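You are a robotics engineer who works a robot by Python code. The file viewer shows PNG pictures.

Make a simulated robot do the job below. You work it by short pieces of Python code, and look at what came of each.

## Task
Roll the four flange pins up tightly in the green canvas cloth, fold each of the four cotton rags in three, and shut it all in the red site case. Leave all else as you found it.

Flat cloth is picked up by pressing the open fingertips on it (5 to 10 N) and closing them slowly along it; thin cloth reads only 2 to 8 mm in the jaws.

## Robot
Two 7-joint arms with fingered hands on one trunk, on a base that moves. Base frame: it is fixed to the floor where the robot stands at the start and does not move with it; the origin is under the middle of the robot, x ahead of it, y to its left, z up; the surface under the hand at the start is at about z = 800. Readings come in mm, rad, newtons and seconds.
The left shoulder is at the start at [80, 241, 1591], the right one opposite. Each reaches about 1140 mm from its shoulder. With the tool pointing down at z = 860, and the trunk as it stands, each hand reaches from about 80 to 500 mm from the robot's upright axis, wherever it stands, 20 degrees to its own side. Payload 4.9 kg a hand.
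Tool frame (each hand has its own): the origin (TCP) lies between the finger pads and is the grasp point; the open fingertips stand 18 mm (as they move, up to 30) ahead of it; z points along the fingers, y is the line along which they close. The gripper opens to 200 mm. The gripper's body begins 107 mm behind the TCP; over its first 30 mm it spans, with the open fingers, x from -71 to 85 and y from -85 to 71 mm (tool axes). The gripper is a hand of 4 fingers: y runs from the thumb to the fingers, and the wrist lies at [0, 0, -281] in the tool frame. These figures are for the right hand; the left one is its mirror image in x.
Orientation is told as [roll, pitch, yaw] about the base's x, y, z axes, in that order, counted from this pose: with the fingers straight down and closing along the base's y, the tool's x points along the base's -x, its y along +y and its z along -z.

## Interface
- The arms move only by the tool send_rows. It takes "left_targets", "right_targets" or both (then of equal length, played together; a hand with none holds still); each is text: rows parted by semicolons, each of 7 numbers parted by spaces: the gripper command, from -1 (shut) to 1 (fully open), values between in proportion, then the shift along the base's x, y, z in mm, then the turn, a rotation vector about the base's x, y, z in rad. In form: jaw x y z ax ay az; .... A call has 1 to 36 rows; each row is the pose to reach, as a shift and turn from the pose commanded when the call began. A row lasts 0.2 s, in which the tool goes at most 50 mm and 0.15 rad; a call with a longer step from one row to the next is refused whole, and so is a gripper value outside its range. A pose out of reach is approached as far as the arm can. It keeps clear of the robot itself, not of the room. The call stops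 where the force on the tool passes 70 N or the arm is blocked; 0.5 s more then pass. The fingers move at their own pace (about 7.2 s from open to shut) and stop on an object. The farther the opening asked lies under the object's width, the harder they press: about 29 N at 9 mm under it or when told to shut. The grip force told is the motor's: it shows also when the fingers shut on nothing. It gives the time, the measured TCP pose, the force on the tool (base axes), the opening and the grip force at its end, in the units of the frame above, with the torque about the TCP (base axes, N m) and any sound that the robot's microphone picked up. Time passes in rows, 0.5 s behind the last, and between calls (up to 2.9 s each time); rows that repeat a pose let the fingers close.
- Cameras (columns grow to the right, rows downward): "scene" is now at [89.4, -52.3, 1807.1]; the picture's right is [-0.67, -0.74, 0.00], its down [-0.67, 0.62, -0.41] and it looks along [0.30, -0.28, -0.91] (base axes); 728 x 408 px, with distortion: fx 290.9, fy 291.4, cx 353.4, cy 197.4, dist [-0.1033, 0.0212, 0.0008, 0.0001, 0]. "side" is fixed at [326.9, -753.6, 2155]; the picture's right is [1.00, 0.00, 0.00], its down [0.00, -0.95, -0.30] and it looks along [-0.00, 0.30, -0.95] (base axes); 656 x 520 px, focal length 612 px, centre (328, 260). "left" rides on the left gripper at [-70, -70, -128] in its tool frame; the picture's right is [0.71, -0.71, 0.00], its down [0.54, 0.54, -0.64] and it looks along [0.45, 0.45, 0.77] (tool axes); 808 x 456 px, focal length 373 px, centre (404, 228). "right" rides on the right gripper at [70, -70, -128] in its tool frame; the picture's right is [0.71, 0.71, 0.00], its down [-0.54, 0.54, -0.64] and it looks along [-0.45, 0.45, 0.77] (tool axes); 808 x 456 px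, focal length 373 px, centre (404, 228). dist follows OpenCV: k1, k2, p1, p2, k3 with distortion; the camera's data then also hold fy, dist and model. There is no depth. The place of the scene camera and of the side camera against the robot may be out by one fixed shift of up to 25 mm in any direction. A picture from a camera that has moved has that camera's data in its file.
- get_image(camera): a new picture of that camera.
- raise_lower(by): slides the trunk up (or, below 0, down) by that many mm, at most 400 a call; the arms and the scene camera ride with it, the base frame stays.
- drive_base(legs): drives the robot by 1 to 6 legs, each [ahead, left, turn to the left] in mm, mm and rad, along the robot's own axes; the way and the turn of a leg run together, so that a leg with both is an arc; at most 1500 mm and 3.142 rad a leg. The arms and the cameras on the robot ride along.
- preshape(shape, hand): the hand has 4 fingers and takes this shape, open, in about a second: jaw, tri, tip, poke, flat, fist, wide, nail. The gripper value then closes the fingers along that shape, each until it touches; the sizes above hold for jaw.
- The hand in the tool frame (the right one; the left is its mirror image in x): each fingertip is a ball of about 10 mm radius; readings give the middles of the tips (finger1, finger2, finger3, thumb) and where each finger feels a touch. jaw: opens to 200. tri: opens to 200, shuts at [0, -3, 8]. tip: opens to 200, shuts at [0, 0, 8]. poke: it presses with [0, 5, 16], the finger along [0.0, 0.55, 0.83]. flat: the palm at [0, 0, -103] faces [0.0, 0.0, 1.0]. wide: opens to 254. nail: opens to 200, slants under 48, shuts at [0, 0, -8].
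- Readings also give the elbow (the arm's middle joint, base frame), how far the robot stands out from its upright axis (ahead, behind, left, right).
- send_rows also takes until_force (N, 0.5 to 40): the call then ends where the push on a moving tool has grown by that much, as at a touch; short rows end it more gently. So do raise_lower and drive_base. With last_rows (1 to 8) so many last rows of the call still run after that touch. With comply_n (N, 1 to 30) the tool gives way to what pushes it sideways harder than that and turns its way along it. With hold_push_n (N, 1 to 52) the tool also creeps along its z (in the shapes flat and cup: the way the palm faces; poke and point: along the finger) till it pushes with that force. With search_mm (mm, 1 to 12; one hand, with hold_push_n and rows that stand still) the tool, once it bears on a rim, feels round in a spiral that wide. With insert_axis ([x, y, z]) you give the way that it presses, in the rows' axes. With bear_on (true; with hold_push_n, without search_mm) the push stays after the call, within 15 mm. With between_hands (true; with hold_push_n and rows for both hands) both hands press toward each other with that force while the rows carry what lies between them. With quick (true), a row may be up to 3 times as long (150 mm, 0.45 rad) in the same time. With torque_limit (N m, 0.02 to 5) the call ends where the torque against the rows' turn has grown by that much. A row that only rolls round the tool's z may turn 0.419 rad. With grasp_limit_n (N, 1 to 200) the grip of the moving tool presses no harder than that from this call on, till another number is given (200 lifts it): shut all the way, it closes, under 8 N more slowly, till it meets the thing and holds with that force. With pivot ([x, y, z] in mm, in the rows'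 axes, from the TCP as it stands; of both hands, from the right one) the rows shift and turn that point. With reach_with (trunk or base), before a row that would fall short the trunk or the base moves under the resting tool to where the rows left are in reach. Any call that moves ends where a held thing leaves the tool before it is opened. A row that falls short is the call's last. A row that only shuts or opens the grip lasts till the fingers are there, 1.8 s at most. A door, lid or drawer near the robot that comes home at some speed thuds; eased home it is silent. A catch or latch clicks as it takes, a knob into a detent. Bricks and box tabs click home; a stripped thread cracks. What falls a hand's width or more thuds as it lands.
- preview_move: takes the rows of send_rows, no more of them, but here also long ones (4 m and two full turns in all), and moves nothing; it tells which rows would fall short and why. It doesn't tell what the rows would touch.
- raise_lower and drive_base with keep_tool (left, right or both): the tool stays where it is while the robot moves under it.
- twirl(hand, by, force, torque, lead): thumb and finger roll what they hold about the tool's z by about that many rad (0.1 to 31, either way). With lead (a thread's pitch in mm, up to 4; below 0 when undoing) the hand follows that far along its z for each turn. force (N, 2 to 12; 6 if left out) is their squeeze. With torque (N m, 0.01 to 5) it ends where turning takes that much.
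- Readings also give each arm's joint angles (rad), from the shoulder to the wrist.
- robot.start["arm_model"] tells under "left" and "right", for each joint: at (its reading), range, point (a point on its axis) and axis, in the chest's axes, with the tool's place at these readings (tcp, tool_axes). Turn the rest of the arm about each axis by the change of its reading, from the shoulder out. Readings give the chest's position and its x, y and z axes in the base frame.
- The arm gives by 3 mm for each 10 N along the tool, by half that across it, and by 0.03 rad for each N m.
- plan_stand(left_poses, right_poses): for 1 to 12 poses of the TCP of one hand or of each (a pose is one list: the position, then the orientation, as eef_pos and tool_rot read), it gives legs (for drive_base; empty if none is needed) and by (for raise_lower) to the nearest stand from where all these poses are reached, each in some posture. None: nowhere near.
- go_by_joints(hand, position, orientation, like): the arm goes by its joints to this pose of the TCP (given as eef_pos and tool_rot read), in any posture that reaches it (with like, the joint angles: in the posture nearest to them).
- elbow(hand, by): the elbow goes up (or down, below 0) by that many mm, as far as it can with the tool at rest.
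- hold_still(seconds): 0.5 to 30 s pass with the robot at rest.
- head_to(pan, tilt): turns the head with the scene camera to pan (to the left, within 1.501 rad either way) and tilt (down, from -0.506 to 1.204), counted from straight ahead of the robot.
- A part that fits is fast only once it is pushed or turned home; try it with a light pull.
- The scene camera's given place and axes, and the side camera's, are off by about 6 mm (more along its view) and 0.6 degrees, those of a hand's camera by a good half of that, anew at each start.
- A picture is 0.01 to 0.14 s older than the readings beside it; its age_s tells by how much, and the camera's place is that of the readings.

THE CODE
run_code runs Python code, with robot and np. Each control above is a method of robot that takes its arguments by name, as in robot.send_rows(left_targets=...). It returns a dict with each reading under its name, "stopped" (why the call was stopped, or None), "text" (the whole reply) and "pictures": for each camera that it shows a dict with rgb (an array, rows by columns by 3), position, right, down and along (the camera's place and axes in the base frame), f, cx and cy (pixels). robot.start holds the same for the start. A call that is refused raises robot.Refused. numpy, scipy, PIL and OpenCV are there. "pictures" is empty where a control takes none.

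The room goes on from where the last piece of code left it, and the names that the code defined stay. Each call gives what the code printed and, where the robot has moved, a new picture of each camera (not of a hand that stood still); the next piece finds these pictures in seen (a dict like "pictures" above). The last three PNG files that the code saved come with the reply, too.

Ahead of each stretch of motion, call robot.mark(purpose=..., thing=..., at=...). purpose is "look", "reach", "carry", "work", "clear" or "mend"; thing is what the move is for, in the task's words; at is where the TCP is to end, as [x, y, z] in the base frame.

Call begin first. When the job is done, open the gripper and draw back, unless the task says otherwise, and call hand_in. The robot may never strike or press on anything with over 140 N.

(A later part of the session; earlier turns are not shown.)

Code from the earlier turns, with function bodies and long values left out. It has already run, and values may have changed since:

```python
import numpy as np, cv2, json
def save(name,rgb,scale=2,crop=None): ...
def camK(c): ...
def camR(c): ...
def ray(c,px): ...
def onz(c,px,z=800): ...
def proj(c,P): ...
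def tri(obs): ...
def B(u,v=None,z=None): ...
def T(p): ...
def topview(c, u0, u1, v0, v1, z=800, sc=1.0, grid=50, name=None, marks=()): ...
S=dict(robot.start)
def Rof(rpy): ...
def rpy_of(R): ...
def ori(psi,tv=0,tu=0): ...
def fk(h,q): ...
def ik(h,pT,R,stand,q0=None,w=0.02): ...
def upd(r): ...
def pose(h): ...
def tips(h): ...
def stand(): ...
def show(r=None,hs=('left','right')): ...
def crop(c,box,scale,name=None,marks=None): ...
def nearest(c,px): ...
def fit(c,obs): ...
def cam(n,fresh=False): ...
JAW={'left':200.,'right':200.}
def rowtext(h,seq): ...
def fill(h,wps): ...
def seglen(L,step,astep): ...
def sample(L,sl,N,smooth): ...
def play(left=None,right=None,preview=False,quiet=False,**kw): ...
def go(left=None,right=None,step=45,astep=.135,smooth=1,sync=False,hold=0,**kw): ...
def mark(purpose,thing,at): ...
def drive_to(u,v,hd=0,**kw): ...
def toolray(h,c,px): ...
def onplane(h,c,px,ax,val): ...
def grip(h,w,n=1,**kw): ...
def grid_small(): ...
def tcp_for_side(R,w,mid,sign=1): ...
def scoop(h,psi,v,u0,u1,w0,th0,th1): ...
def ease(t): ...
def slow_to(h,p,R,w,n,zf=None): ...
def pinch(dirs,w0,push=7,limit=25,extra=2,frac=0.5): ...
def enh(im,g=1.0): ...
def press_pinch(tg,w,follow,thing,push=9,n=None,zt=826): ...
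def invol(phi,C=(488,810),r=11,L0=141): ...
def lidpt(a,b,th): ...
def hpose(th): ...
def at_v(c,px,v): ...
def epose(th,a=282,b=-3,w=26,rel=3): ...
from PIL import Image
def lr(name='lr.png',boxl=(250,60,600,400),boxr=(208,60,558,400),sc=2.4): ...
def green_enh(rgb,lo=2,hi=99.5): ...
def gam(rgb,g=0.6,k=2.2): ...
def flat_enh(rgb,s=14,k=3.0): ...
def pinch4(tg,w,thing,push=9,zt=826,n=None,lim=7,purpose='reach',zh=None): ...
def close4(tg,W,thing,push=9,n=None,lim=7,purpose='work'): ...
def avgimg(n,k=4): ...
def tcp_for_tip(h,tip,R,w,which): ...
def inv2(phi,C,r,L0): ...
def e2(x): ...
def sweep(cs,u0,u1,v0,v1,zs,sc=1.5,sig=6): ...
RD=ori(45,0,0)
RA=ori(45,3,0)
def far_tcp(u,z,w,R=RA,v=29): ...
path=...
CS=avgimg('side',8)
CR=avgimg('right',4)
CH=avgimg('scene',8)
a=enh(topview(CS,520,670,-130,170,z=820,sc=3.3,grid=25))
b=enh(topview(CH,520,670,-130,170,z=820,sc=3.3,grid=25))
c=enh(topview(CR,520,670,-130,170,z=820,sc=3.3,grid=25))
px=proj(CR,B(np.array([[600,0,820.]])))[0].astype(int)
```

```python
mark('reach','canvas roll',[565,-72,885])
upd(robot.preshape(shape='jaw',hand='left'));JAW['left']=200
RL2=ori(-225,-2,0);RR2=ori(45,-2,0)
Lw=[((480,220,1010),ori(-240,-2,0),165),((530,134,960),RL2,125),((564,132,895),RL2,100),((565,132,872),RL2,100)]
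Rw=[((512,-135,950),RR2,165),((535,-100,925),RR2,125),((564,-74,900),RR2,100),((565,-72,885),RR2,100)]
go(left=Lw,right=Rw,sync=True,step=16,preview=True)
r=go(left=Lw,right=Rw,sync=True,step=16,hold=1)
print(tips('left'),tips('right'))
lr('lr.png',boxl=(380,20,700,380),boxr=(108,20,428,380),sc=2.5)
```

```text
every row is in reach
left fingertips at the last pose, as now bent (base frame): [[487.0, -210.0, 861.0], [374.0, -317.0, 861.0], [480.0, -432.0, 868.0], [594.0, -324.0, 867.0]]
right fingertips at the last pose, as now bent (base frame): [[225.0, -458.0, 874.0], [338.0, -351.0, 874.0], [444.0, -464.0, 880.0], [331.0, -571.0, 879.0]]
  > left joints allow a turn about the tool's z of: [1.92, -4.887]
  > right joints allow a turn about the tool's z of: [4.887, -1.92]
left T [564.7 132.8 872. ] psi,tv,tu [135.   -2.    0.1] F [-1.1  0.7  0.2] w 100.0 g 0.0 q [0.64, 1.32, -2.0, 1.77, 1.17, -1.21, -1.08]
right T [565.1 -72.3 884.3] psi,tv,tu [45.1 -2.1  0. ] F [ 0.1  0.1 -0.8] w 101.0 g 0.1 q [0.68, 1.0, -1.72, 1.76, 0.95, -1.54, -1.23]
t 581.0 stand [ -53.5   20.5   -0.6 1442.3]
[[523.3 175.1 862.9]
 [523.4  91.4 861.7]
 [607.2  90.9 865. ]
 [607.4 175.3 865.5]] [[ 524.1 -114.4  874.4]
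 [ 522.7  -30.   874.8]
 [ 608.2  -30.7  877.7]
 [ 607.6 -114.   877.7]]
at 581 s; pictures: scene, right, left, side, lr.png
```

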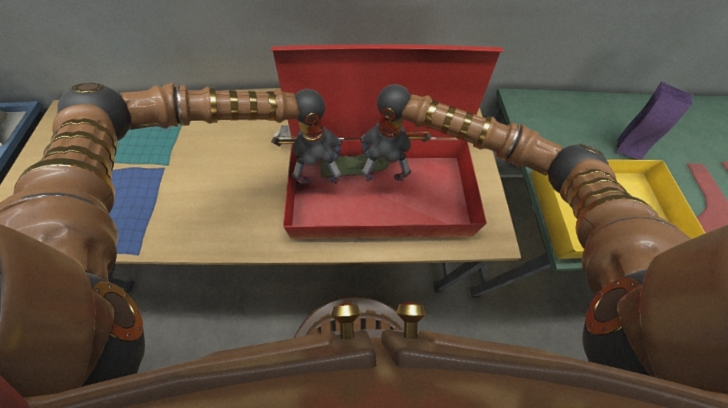

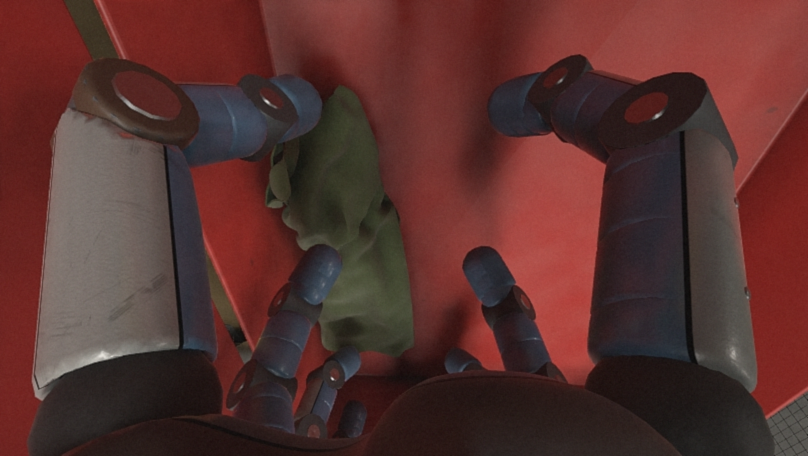

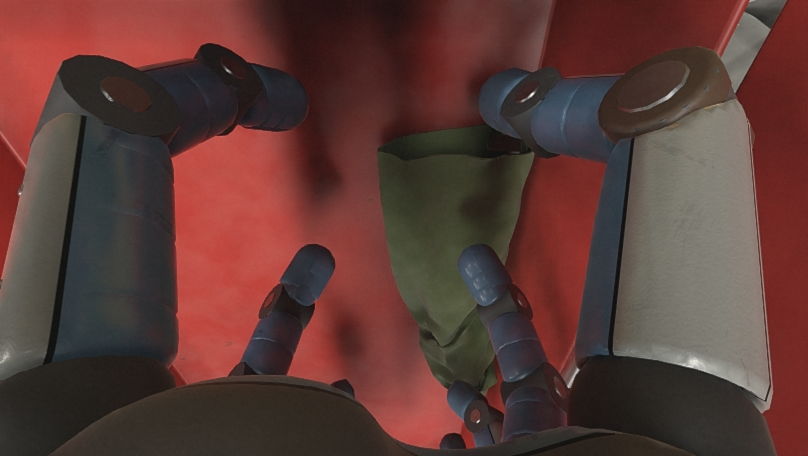

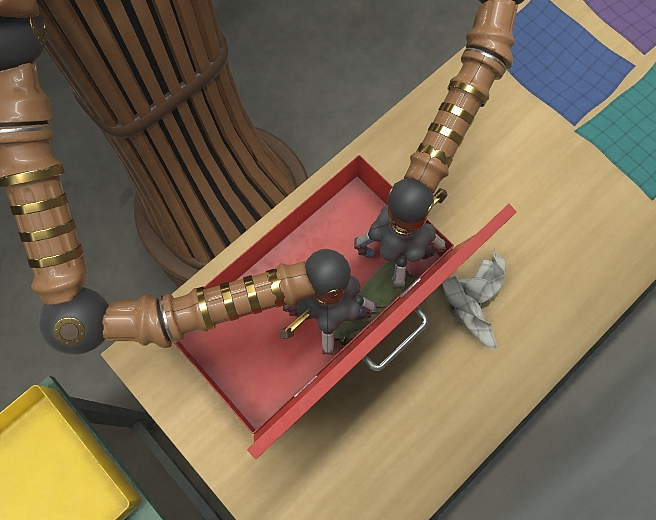

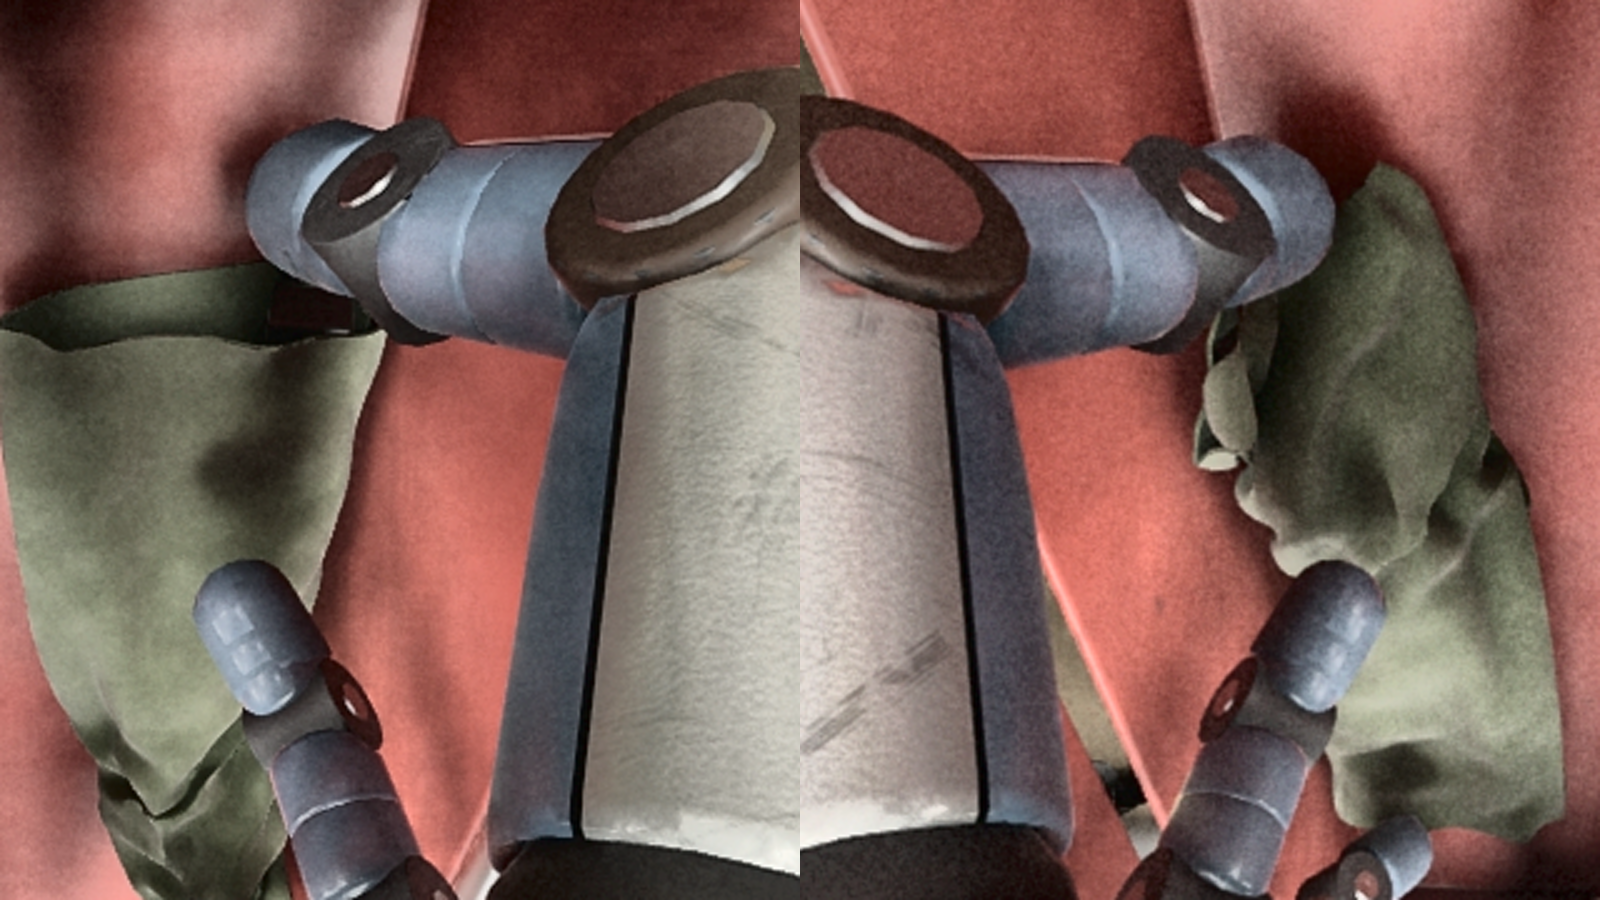

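```python
mark('work','canvas roll',[495,-72,845])
r=play(left=[(np.array([565,132,z]),RL2,100) for z in (864,857,852,849,848,847,847)],right=[(np.array([565,-72,z]),RR2,100) for z in (877,870,865,862,861,860,860)],hold_push_n=6)
print(tips('left'),tips('right'))
pl=T(pose('left')[0]);pr=T(pose('right')[0])
n=12
r=play(left=[(pl+np.array([-50*(i+1)/n,0,0]),ori(-225,-2+5*(i+1)/n,0),100) for i in range(n)],right=[(pr+np.array([-50*(i+1)/n,0,0]),ori(45,-2+5*(i+1)/n,0),100) for i in range(n)],hold_push_n=6)
print(tips('left'),tips('right'))
lr('lr.png',boxl=(340,20,660,380),boxr=(148,20,468,380),sc=2.5)
CS=avgimg('side',6)
Image.fromarray(enh(topview(CS,480,670,-130,170,z=820,sc=3.3,grid=25))).save('tv.png')
```

```text
> left_touch: [-, -, [59.7, 5.9, 19.4], -]
  > right_touch: [-, -, [-59.1, -5.2, 19.7], -]
  > left joints allow a turn about the tool's z of: [1.92, -4.887]
  > right joints allow a turn about the tool's z of: [4.887, -1.92]
left T [566.2 132.1 839.9] psi,tv,tu [135.1  -2.3  -0.2] F [-1.3  0.5  6.2] w 100.2 g 0.1 q [0.63, 1.27, -2.03, 1.72, 1.13, -1.17, -1.1]
right T [565.5 -71.7 857.5] psi,tv,tu [45.1 -3.   0.7] F [-0.2  0.6  9. ] w 100.4 g 0.1 q [0.69, 0.97, -1.74, 1.73, 0.91, -1.48, -1.25]
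t 582.9 stand [ -53.5   20.5   -0.6 1442.5]
[[524.9 174.3 830.3]
 [525.   90.5 829.6]
 [609.6  89.9 834.1]
 [608.9 174.6 833.4]] [[ 524.6 -113.7  846.5]
 [ 523.2  -29.3  847.9]
 [ 607.1  -30.2  852.1]
 [ 608.1 -113.4  851. ]]
  > left joints allow a turn about the tool's z of: [1.92, -4.887]
  > right joints allow a turn about the tool's z of: [4.887, -1.92]
left T [516.3 131.9 842.6] psi,tv,tu [135.1   2.9  -0.2] F [-1.6  0.2  3.3] w 99.5 g 0.1 q [0.66, 1.26, -2.04, 1.79, 1.18, -1.22, -1.08]
right T [514.2 -72.  836.5] psi,tv,tu [45.   3.9 -0.7] F [-0.5  0.9 -1.5] w 100.8 g 0.1 q [0.71, 0.94, -1.78, 1.74, 0.96, -1.54, -1.24]
t 586.0 stand [ -53.5   20.5   -0.6 1442.3]
[[474.2 174.  836.8]
 [474.4  90.3 836. ]
 [557.1  89.4 831.8]
 [558.2 174.4 832.2]] [[ 472.4 -114.2  831.4]
 [ 471.1  -29.7  831. ]
 [ 555.9  -29.5  824.8]
 [ 555.8 -113.9  825.9]]
at 586 s; pictures: scene, right, left, side, lr.png, tv.png
```

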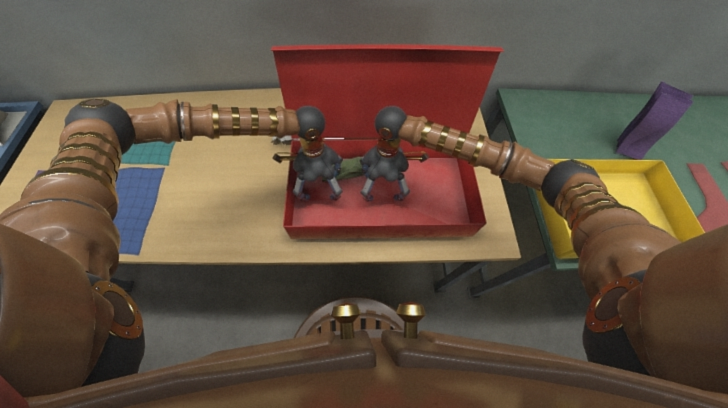

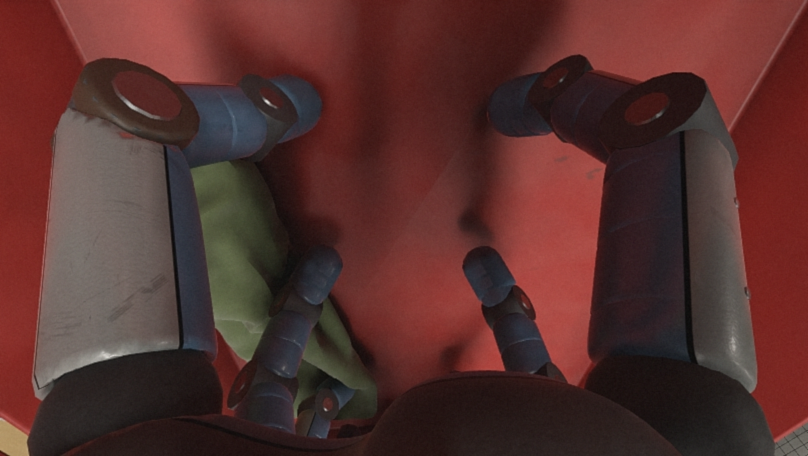

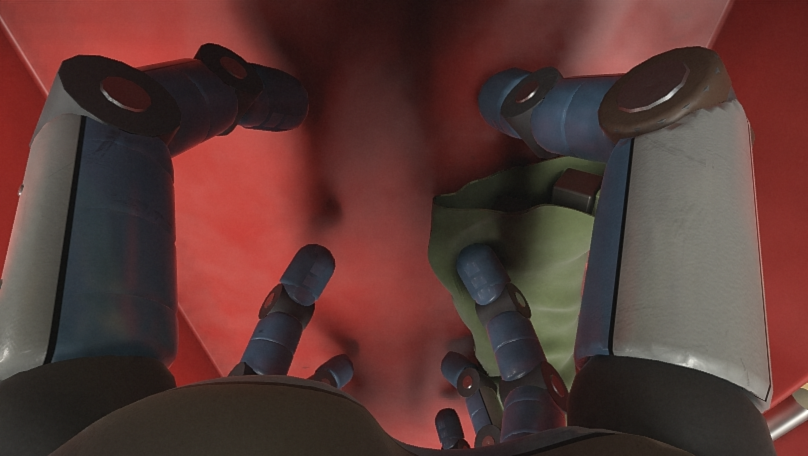

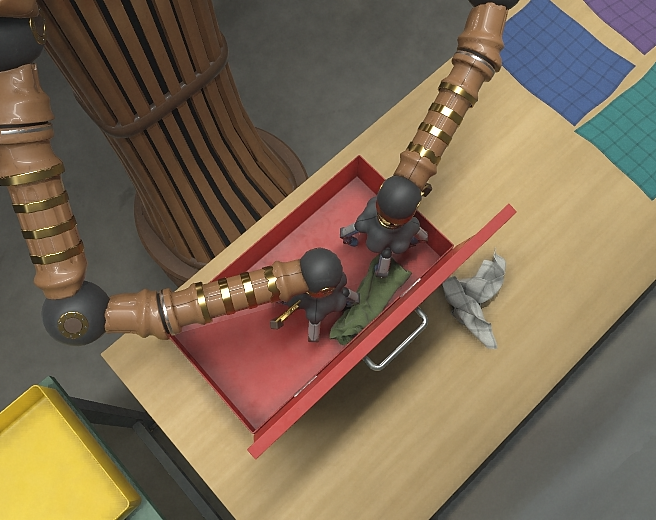

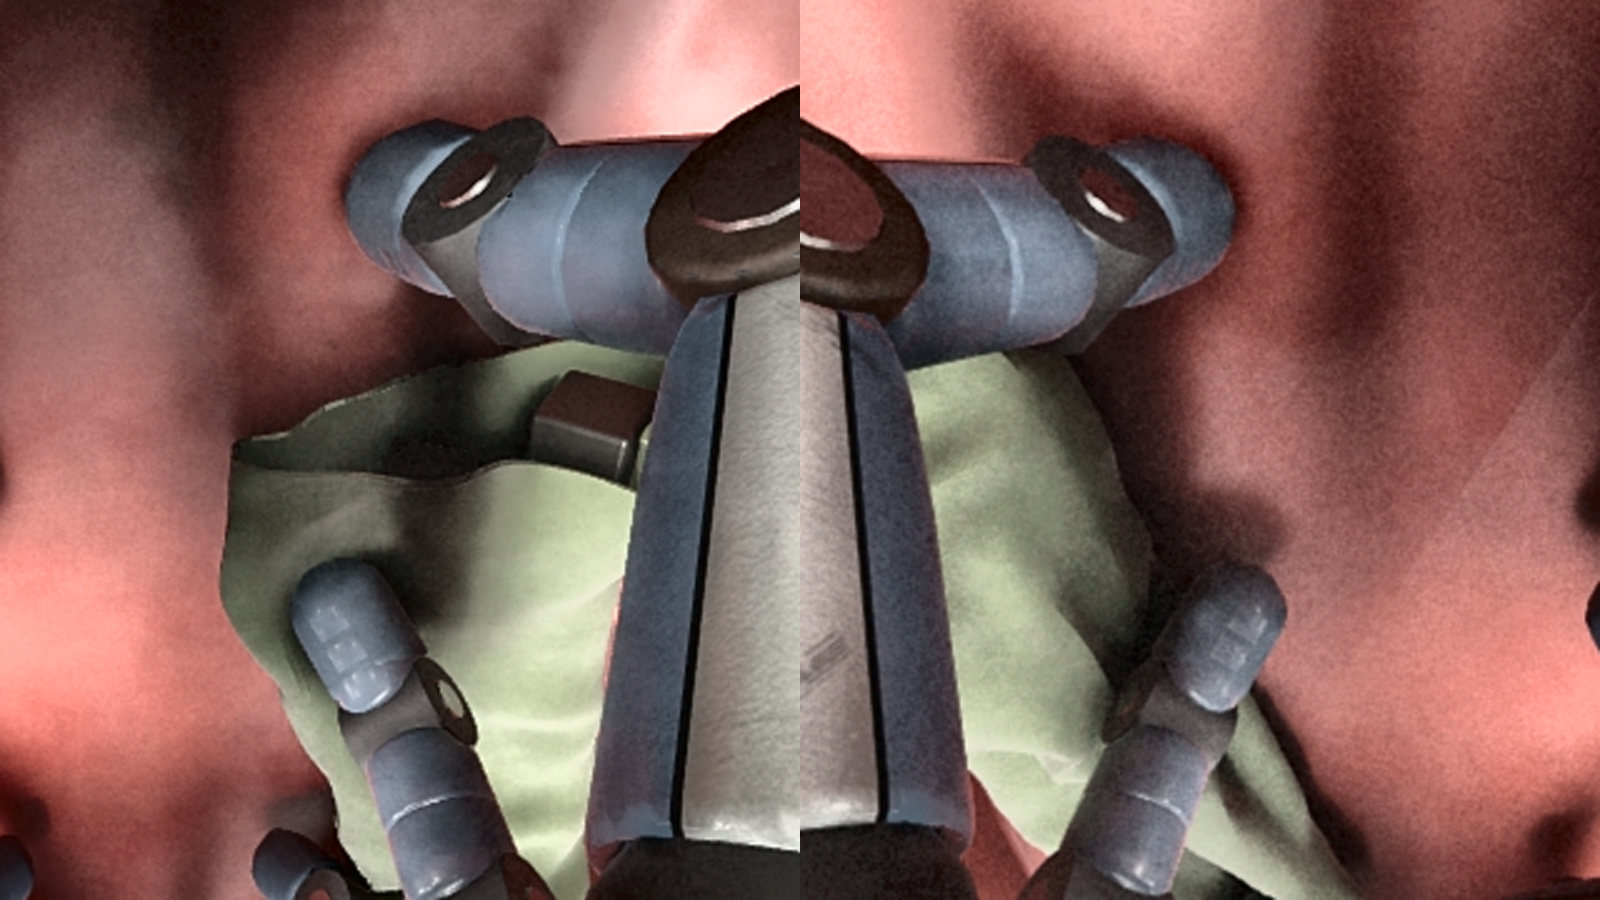

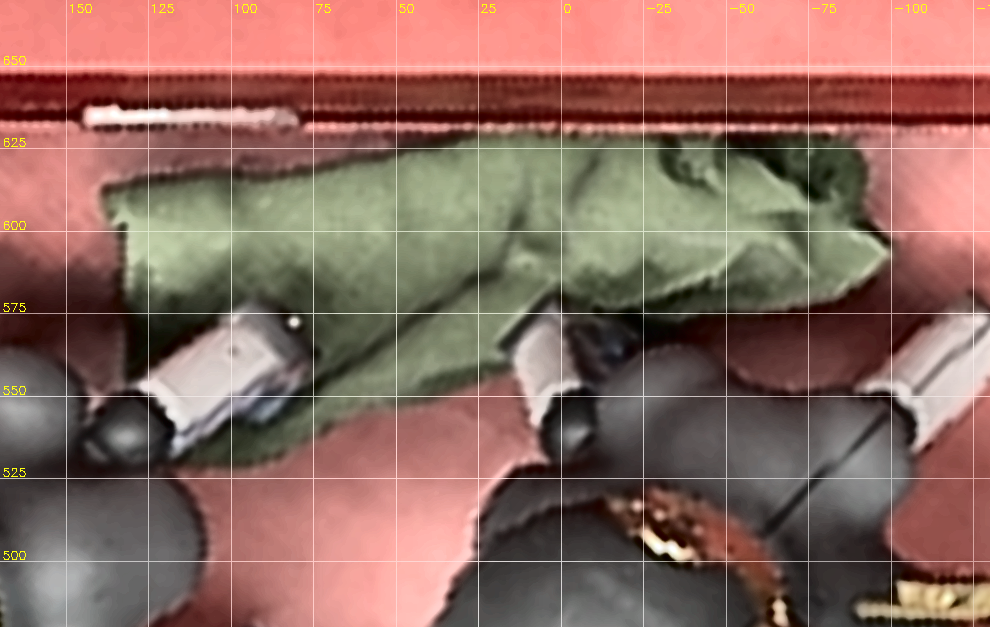

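```python
RR0=ori(45,0,0)
mark('work','canvas roll',[495,-90,848])
r=go(right=[((514,-76,870),ori(45,2,0),120),((535,-86,886),RR0,145),((553,-91,882),RR0,160),((553,-91,870),RR0,160)],step=10,quiet=True)
r=play(right=[(np.array([553,-91,z]),RR0,160) for z in (866,863,861,860,860)],hold_push_n=8)
print(tips('right'))
pr=T(pose('right')[0]);n=14
r=play(right=[(pr+np.array([-58*(i+1)/n,0,-12*((i+1)/n)**1.5]),ori(45,3*(i+1)/n,0),160) for i in range(n)],hold_push_n=8)
print(tips('left'),tips('right'))
lr('lr.png',boxl=(340,20,660,380),boxr=(100,20,420,380),sc=2.5)
CS=avgimg('side',6)
Image.fromarray(enh(topview(CS,480,670,-130,170,z=820,sc=3.3,grid=25))).save('tv.png')
```

```text
> right joints allow a turn about the tool's z of: [4.887, -1.92]
right T [553.2 -90.6 847.6] psi,tv,tu [44.9 -0.4  0.3] F [1.4 0.9 2. ] w 161.1 g 0.1 q [0.73, 0.96, -1.76, 1.73, 0.93, -1.5, -1.29]
t 590.5 stand [ -53.5   20.5   -0.6 1442.3]
[[ 489.9 -153.2  838.8]
 [ 490.1  -27.4  837.9]
 [ 617.3  -26.7  840.3]
 [ 616.6 -154.3  839.7]]
  > right_touch: [-, -, [-86.8, 1.5, 20.7], -]
  > right joints allow a turn about the tool's z of: [4.887, -1.92]
right T [495.9 -89.4 838. ] psi,tv,tu [45.1  1.9  0.8] F [-0.4  0.1  6.1] w 158.8 g 0.1 q [0.81, 0.92, -1.83, 1.84, 0.91, -1.53, -1.24]
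t 593.8 stand [ -53.5   20.5   -0.6 1442.2]
[[472.9 174.6 836.8]
 [472.7  90.9 835.8]
 [557.3  90.1 832.6]
 [556.8 174.7 832. ]] [[ 432.4 -152.2  831.3]
 [ 432.3  -26.4  831.5]
 [ 551.7  -26.1  829. ]
 [ 559.1 -152.9  826.9]]
at 595 s; pictures: scene, right, side, lr.png, tv.png
```

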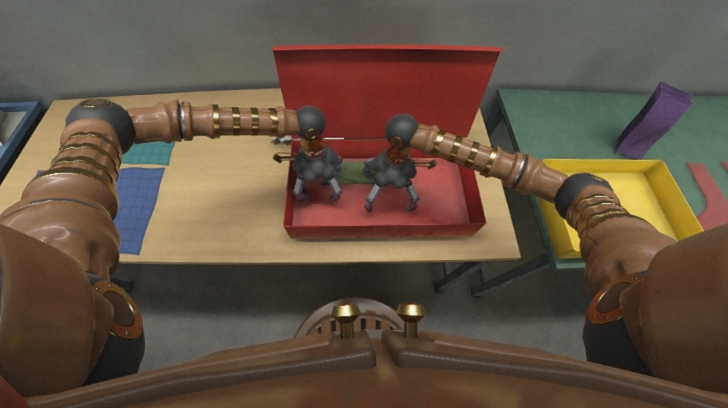

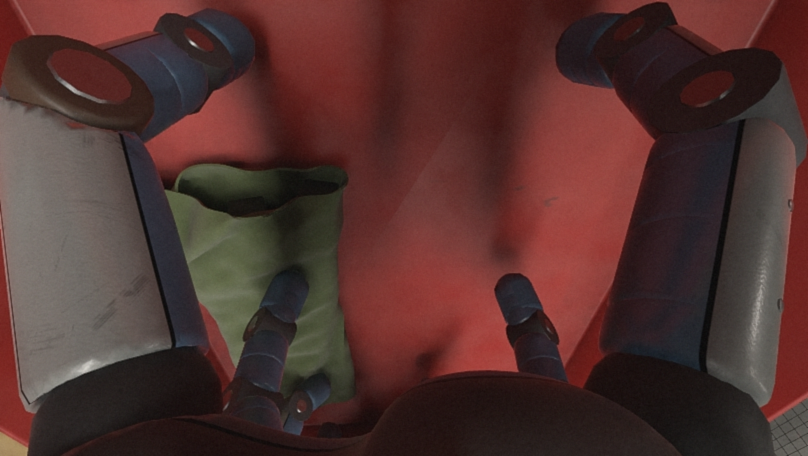

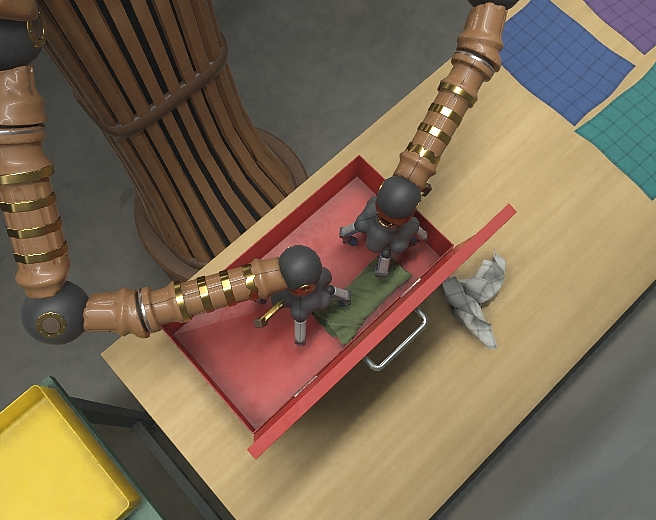

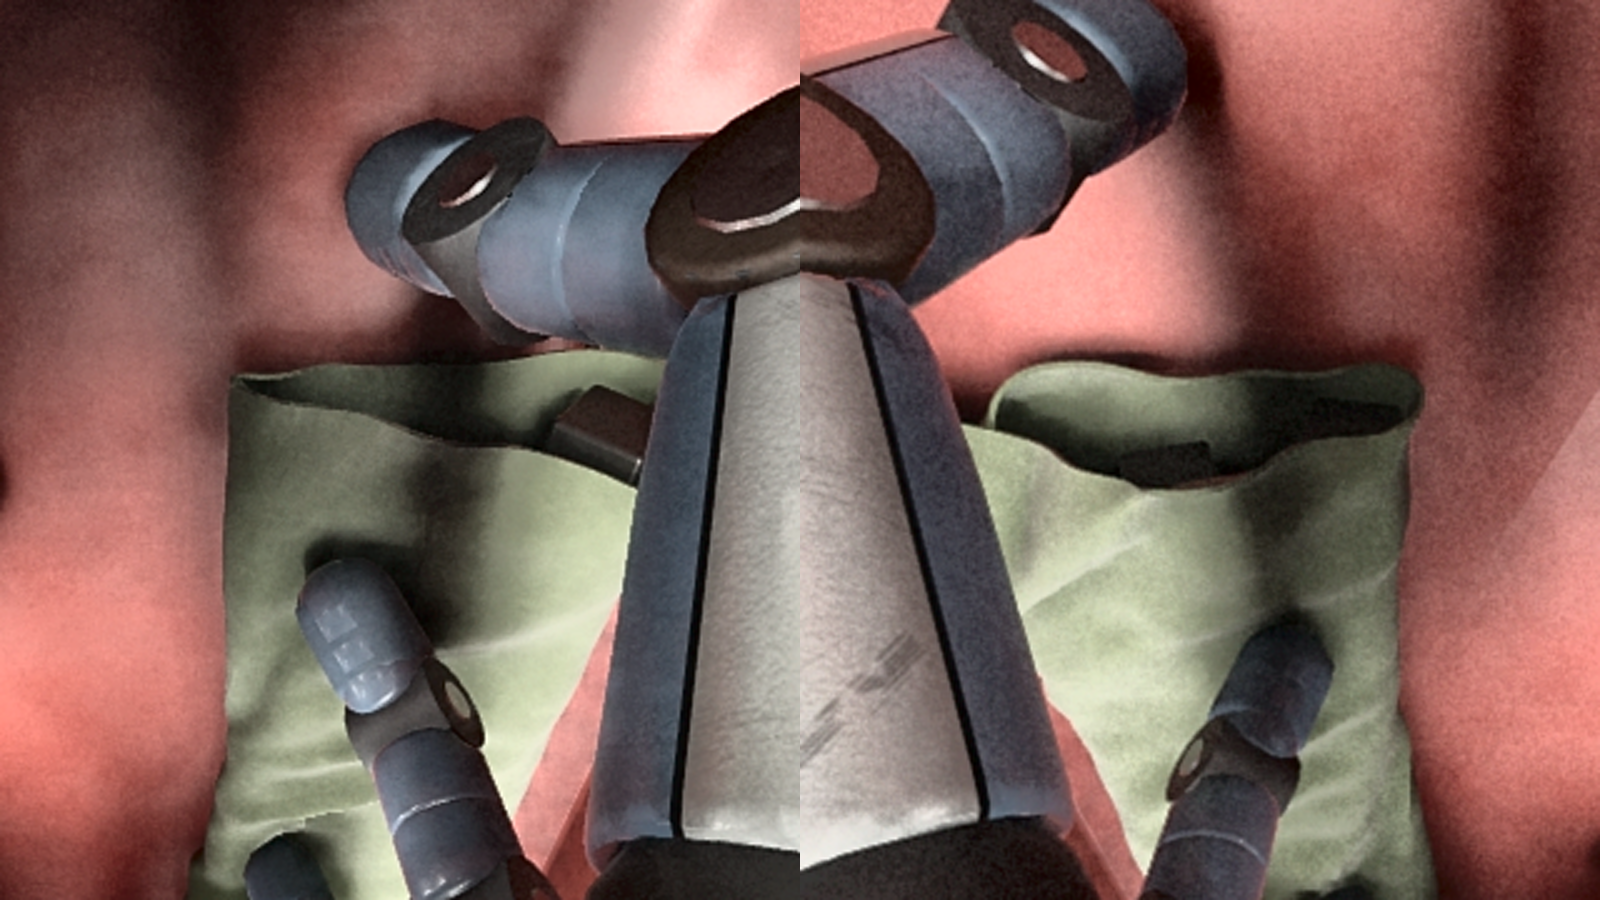

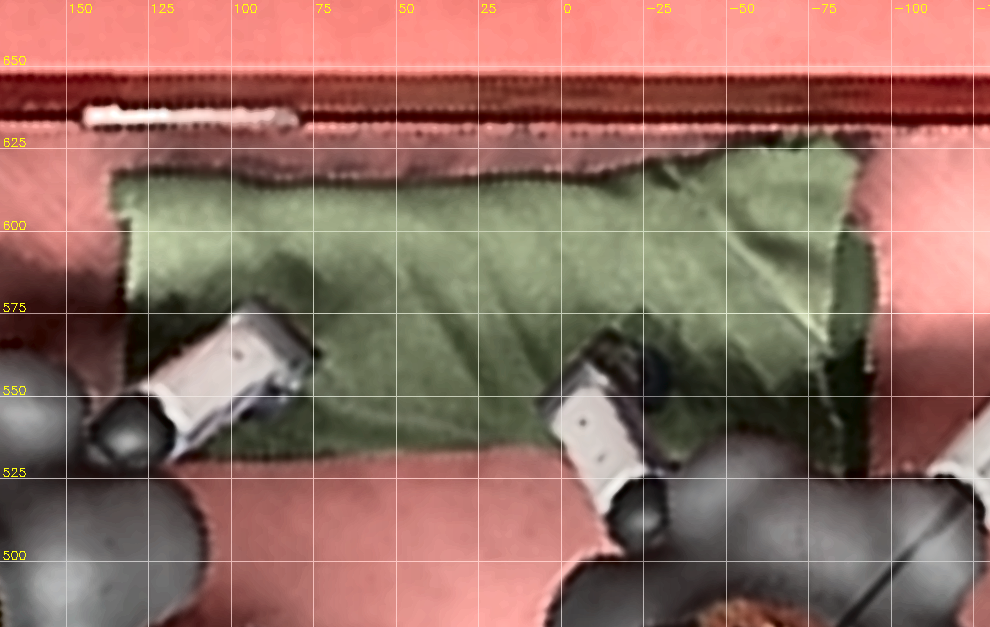

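```python
CL=avgimg('left',12);CR=avgimg('right',12)
def gg(x,g=.45):
    x=x.astype(np.float32);x=(x-x.min())/(np.percentile(x,99)-x.min());return (np.clip(x,0,1)**g*255).astype(np.uint8)
a=cv2.resize(gg(CL['rgb'][140:240,420:620]),None,fx=7,fy=7,interpolation=cv2.INTER_CUBIC)
b=cv2.resize(gg(CR['rgb'][145:245,155:355]),None,fx=7,fy=7,interpolation=cv2.INTER_CUBIC)
Image.fromarray(np.vstack([a,b])).save('ends.png')
a=enh(topview(CL,500,650,-20,170,z=818,sc=4,grid=25));b=enh(topview(CR,500,650,-120,70,z=818,sc=4,grid=25))
Image.fromarray(np.hstack([a,b])).save('tv.png')
```

```text
at 595 s; pictures: ends.png, tv.png
```

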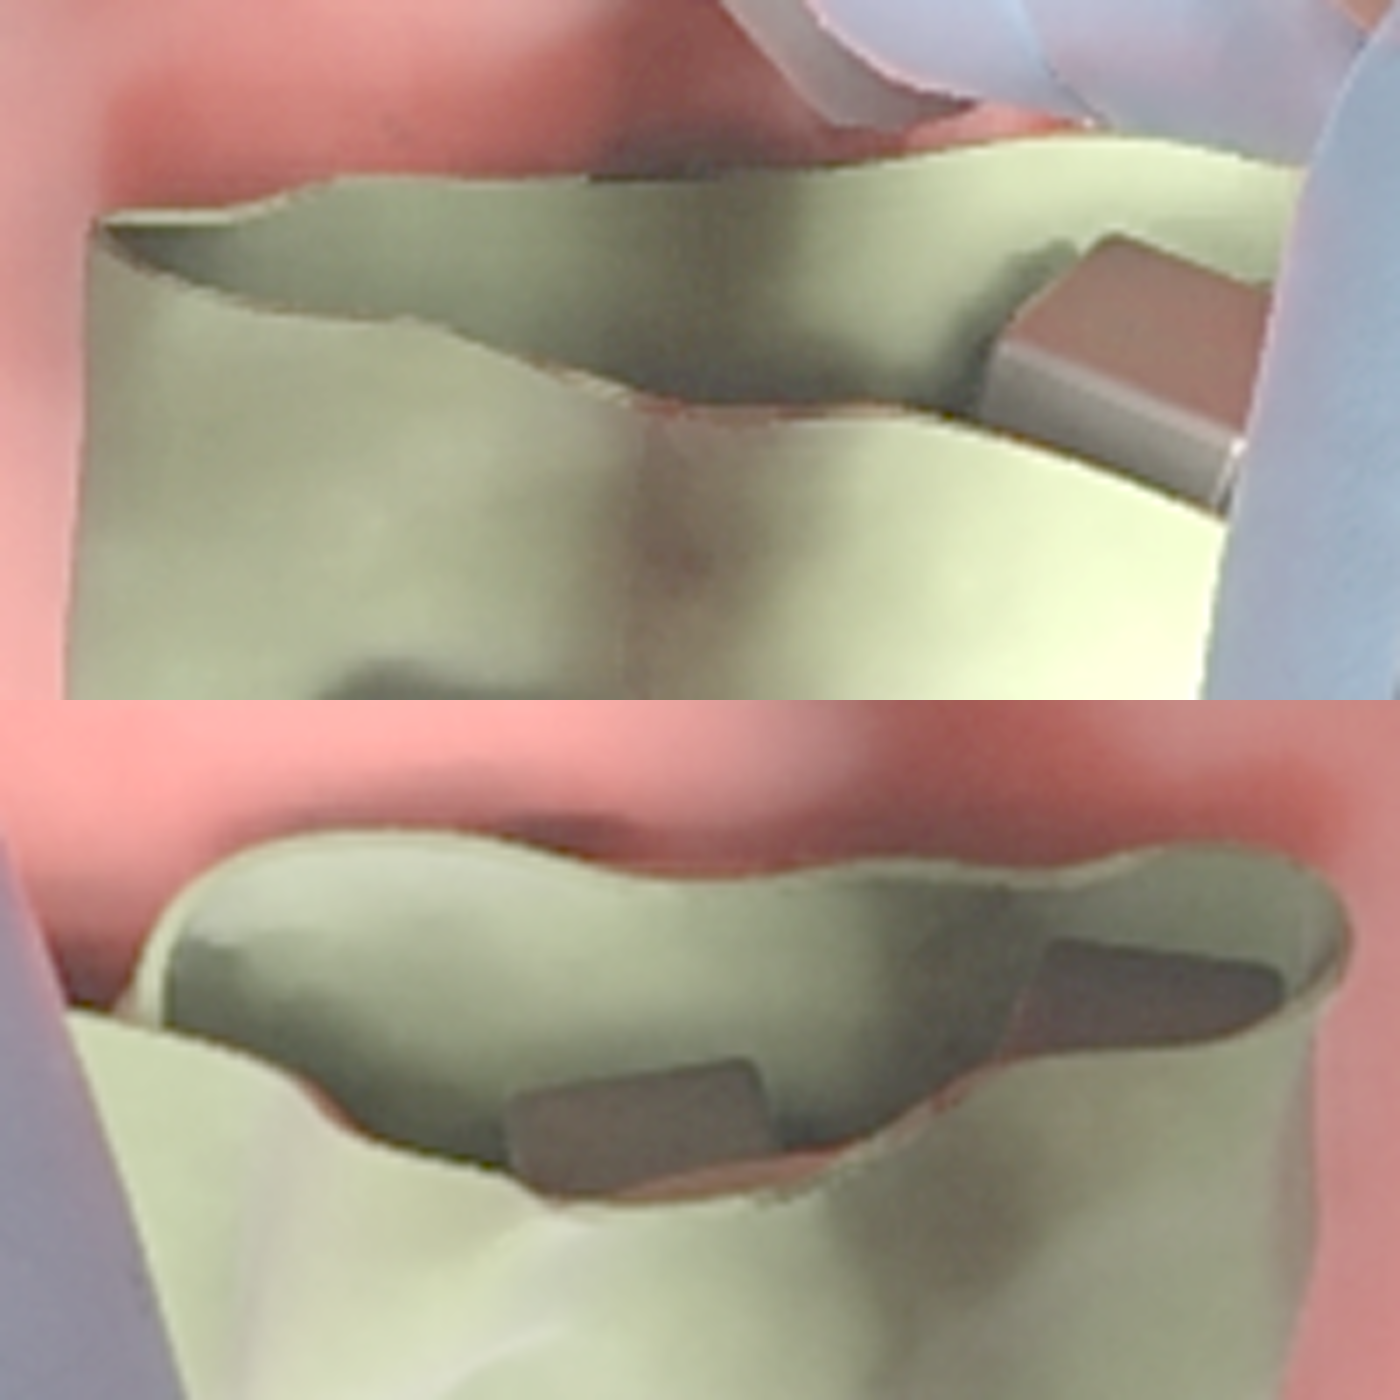

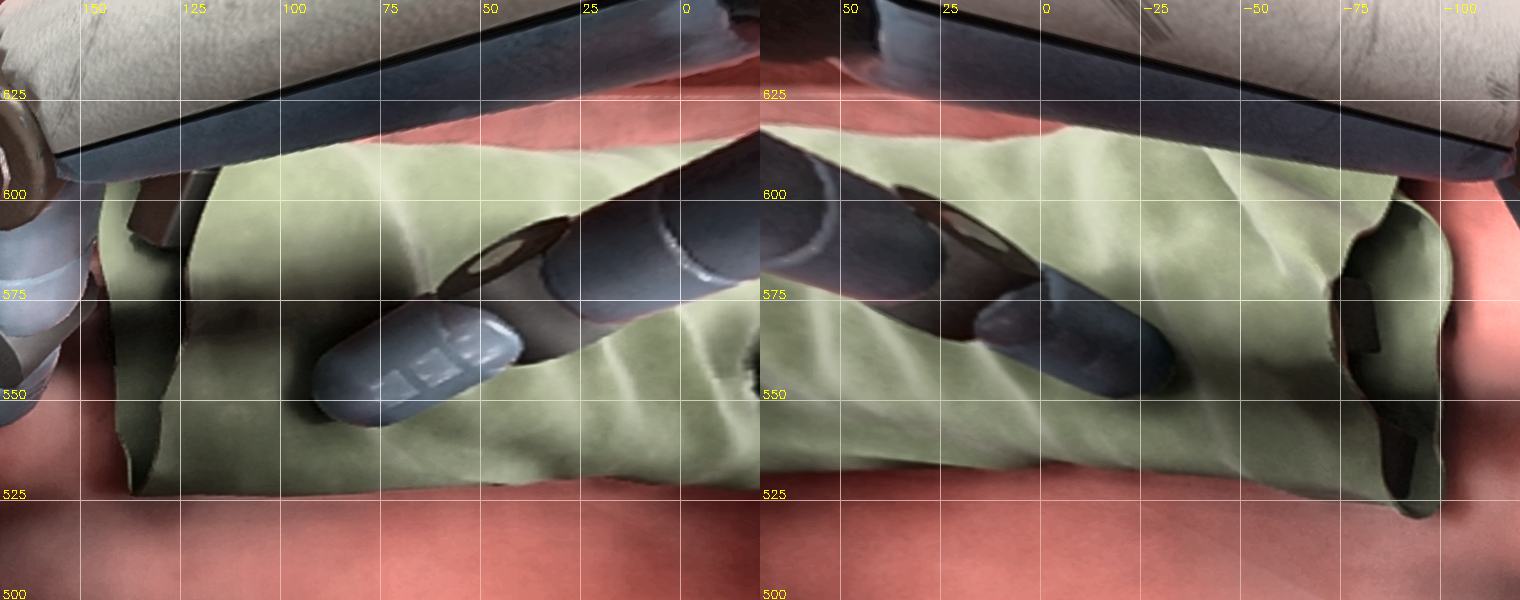

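```python
VL,VR,WS=114,-63,70
def tw(u,z,h,tv=2,w=WS):
    "waypoint with the far tips at u, centre height z"
    R=ori(-225 if h=='left' else 45,tv,0);o=T(ori(45,tv,0)@np.array([0,-(w/2+10),8.]))
    return (np.array([u-o[0],VL if h=='left' else VR,z-o[2]]),R,w)
def stroke(u0,u1,z0=834,push=6,step=6,zt=860,purpose='work',pre=None,dz=0):
    U0=u0 if isinstance(u0,dict) else {h:u0 for h in ('left','right')};U1=u1 if isinstance(u1,dict) else {h:u1 for h in U0}
    hs=list(U0);mark(purpose,'canvas roll',tw(U1[hs[-1]],z0,hs[-1])[0])
    a={}
    for h in hs:
        p,R=pose(h);p=T(p);t=tw(U0[h],zt,h)
        a[h]=[((p[0],p[1],max(p[2],t[0][2])),R,JAW[h]),t,tw(U0[h],z0+7,h)]
    go(**a,step=pre or 22,quiet=True,sync=len(hs)>1)
    play(**{h:[tw(U0[h],z0+d,h) for d in (4,2,1,1)] for h in hs},hold_push_n=push,quiet=True)
    print('start',{h:(tips(h)[2].round(0).tolist(),T(S[h+'_force'])[2].round(1)) for h in hs})
    n=int(np.ceil(max(abs(U1[h]-U0[h]) for h in hs)/step));a={}
    for h in hs:
        p=T(pose(h)[0]);t=tw(U0[h],z0,h);a[h]=[(np.array([t[0][0]+(U1[h]-U0[h])*(i+1)/n,t[0][1],p[2]+dz*(i+1)/n]),t[1],WS) for i in range(n)]
    r=play(**a,hold_push_n=push,quiet=True)
    print('end',{h:(tips(h)[2].round(0).tolist(),T(S[h+'_force']).round(1).tolist()) for h in hs})
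def look(u0=380,u1=660):
    CS=avgimg('side',6);CL=avgimg('left',3);CR=avgimg('right',3)
    Image.fromarray(np.hstack([enh(topview(CL,u0,u1,-20,180,z=818,sc=2.6,grid=25)),enh(topview(CR,u0,u1,-130,70,z=818,sc=2.6,grid=25)),enh(topview(CS,u0,u1,-130,180,z=818,sc=2.6,grid=25))])).save('tv.png')
mark('work','canvas roll',tw(600,845,'right')[0])
r=go(left=[((516,132,866),None,85),tw(600,860,'left')],right=[((496,-89,866),None,130),tw(600,860,'right')],step=8,sync=True,quiet=True)
print(S['left_width'],S['right_width'])
stroke(600,470,dz=-3)
look()
```

```text
68.9 68.9
start {'left': ([597.0, 82.0, 836.0], np.float64(7.4)), 'right': ([600.0, -31.0, 830.0], np.float64(7.9))}
end {'left': ([471.0, 84.0, 822.0], [-1.1, 0.9, -0.7]), 'right': ([478.0, -35.0, 820.0], [12.8, 0.8, 8.1])}
at 607 s; pictures: scene, right, left, side, tv.png
```

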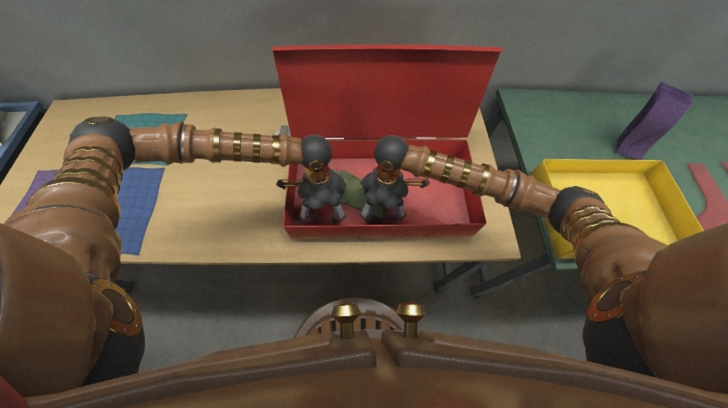

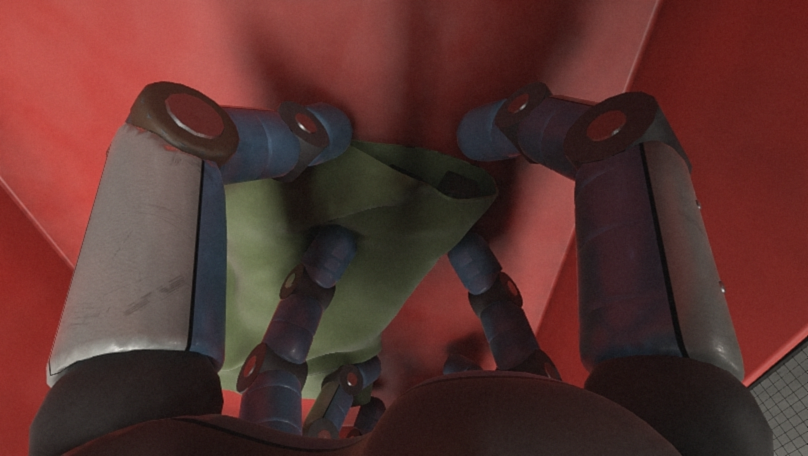

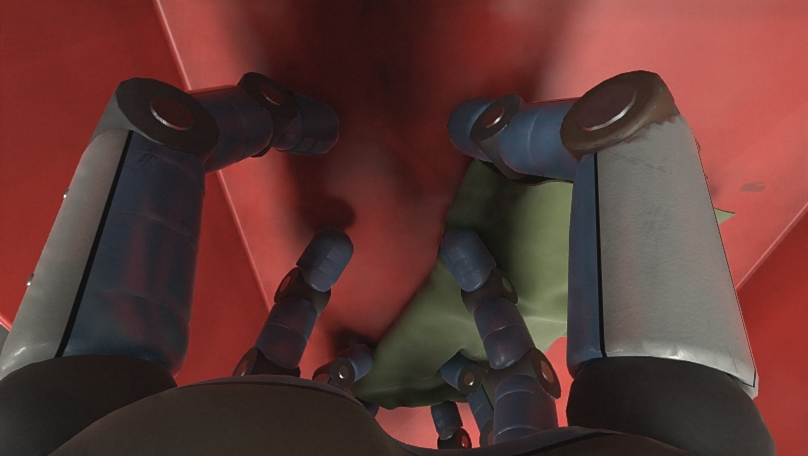

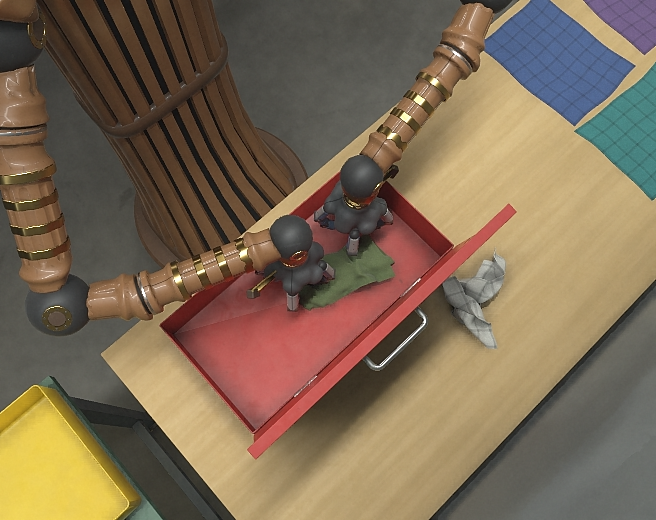

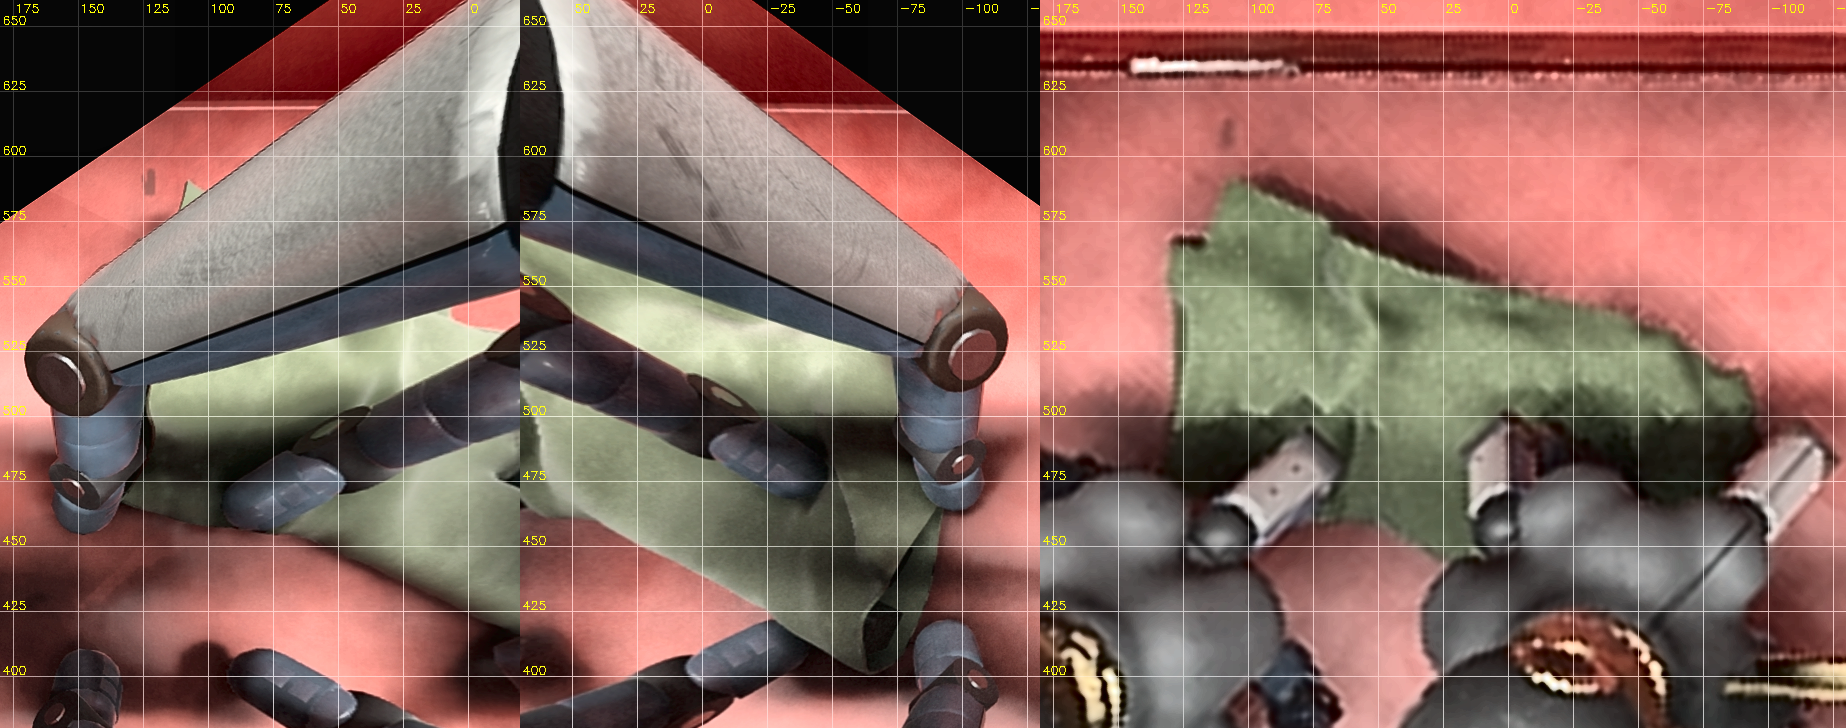

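```python
mark('mend','canvas roll',[470,-95,900])
r=go(left=[((441,114,865),None,70),((490,135,905),ori(-225,2,0),100)],right=[((445,-64,865),None,70),((470,-105,905),ori(45,2,0),100)],step=18,sync=True,hold=1)
look(380,640)
CL=avgimg('left',6);CR=avgimg('right',6)
Image.fromarray(np.hstack([cv2.resize(enh(CL['rgb'][60:400,250:600].copy()),None,fx=2.6,fy=2.6,interpolation=cv2.INTER_CUBIC),cv2.resize(enh(CR['rgb'][60:400,208:558].copy()),None,fx=2.6,fy=2.6,interpolation=cv2.INTER_CUBIC)])).save('lr.png')
```

```text
> left joints allow a turn about the tool's z of: [2.094, -4.538]
  > right joints allow a turn about the tool's z of: [4.538, -2.094]
left T [490.4 134.3 904.5] psi,tv,tu [134.8   1.8   0.1] F [-1.3 -0.5 -0.3] w 99.3 g 0.0 q [0.72, 1.3, -1.98, 1.97, 1.18, -1.32, -1.0]
right T [ 465.2 -103.9  901.3] psi,tv,tu [46.   2.7 -0.4] F [ 0.2  0.4 -2.2] w 99.5 g 0.1 q [0.87, 0.96, -1.8, 2.01, 0.96, -1.67, -1.19]
t 609.2 stand [ -53.4   20.4   -0.6 1442.6]
at 609 s; pictures: scene, right, left, side, tv.png, lr.png
```

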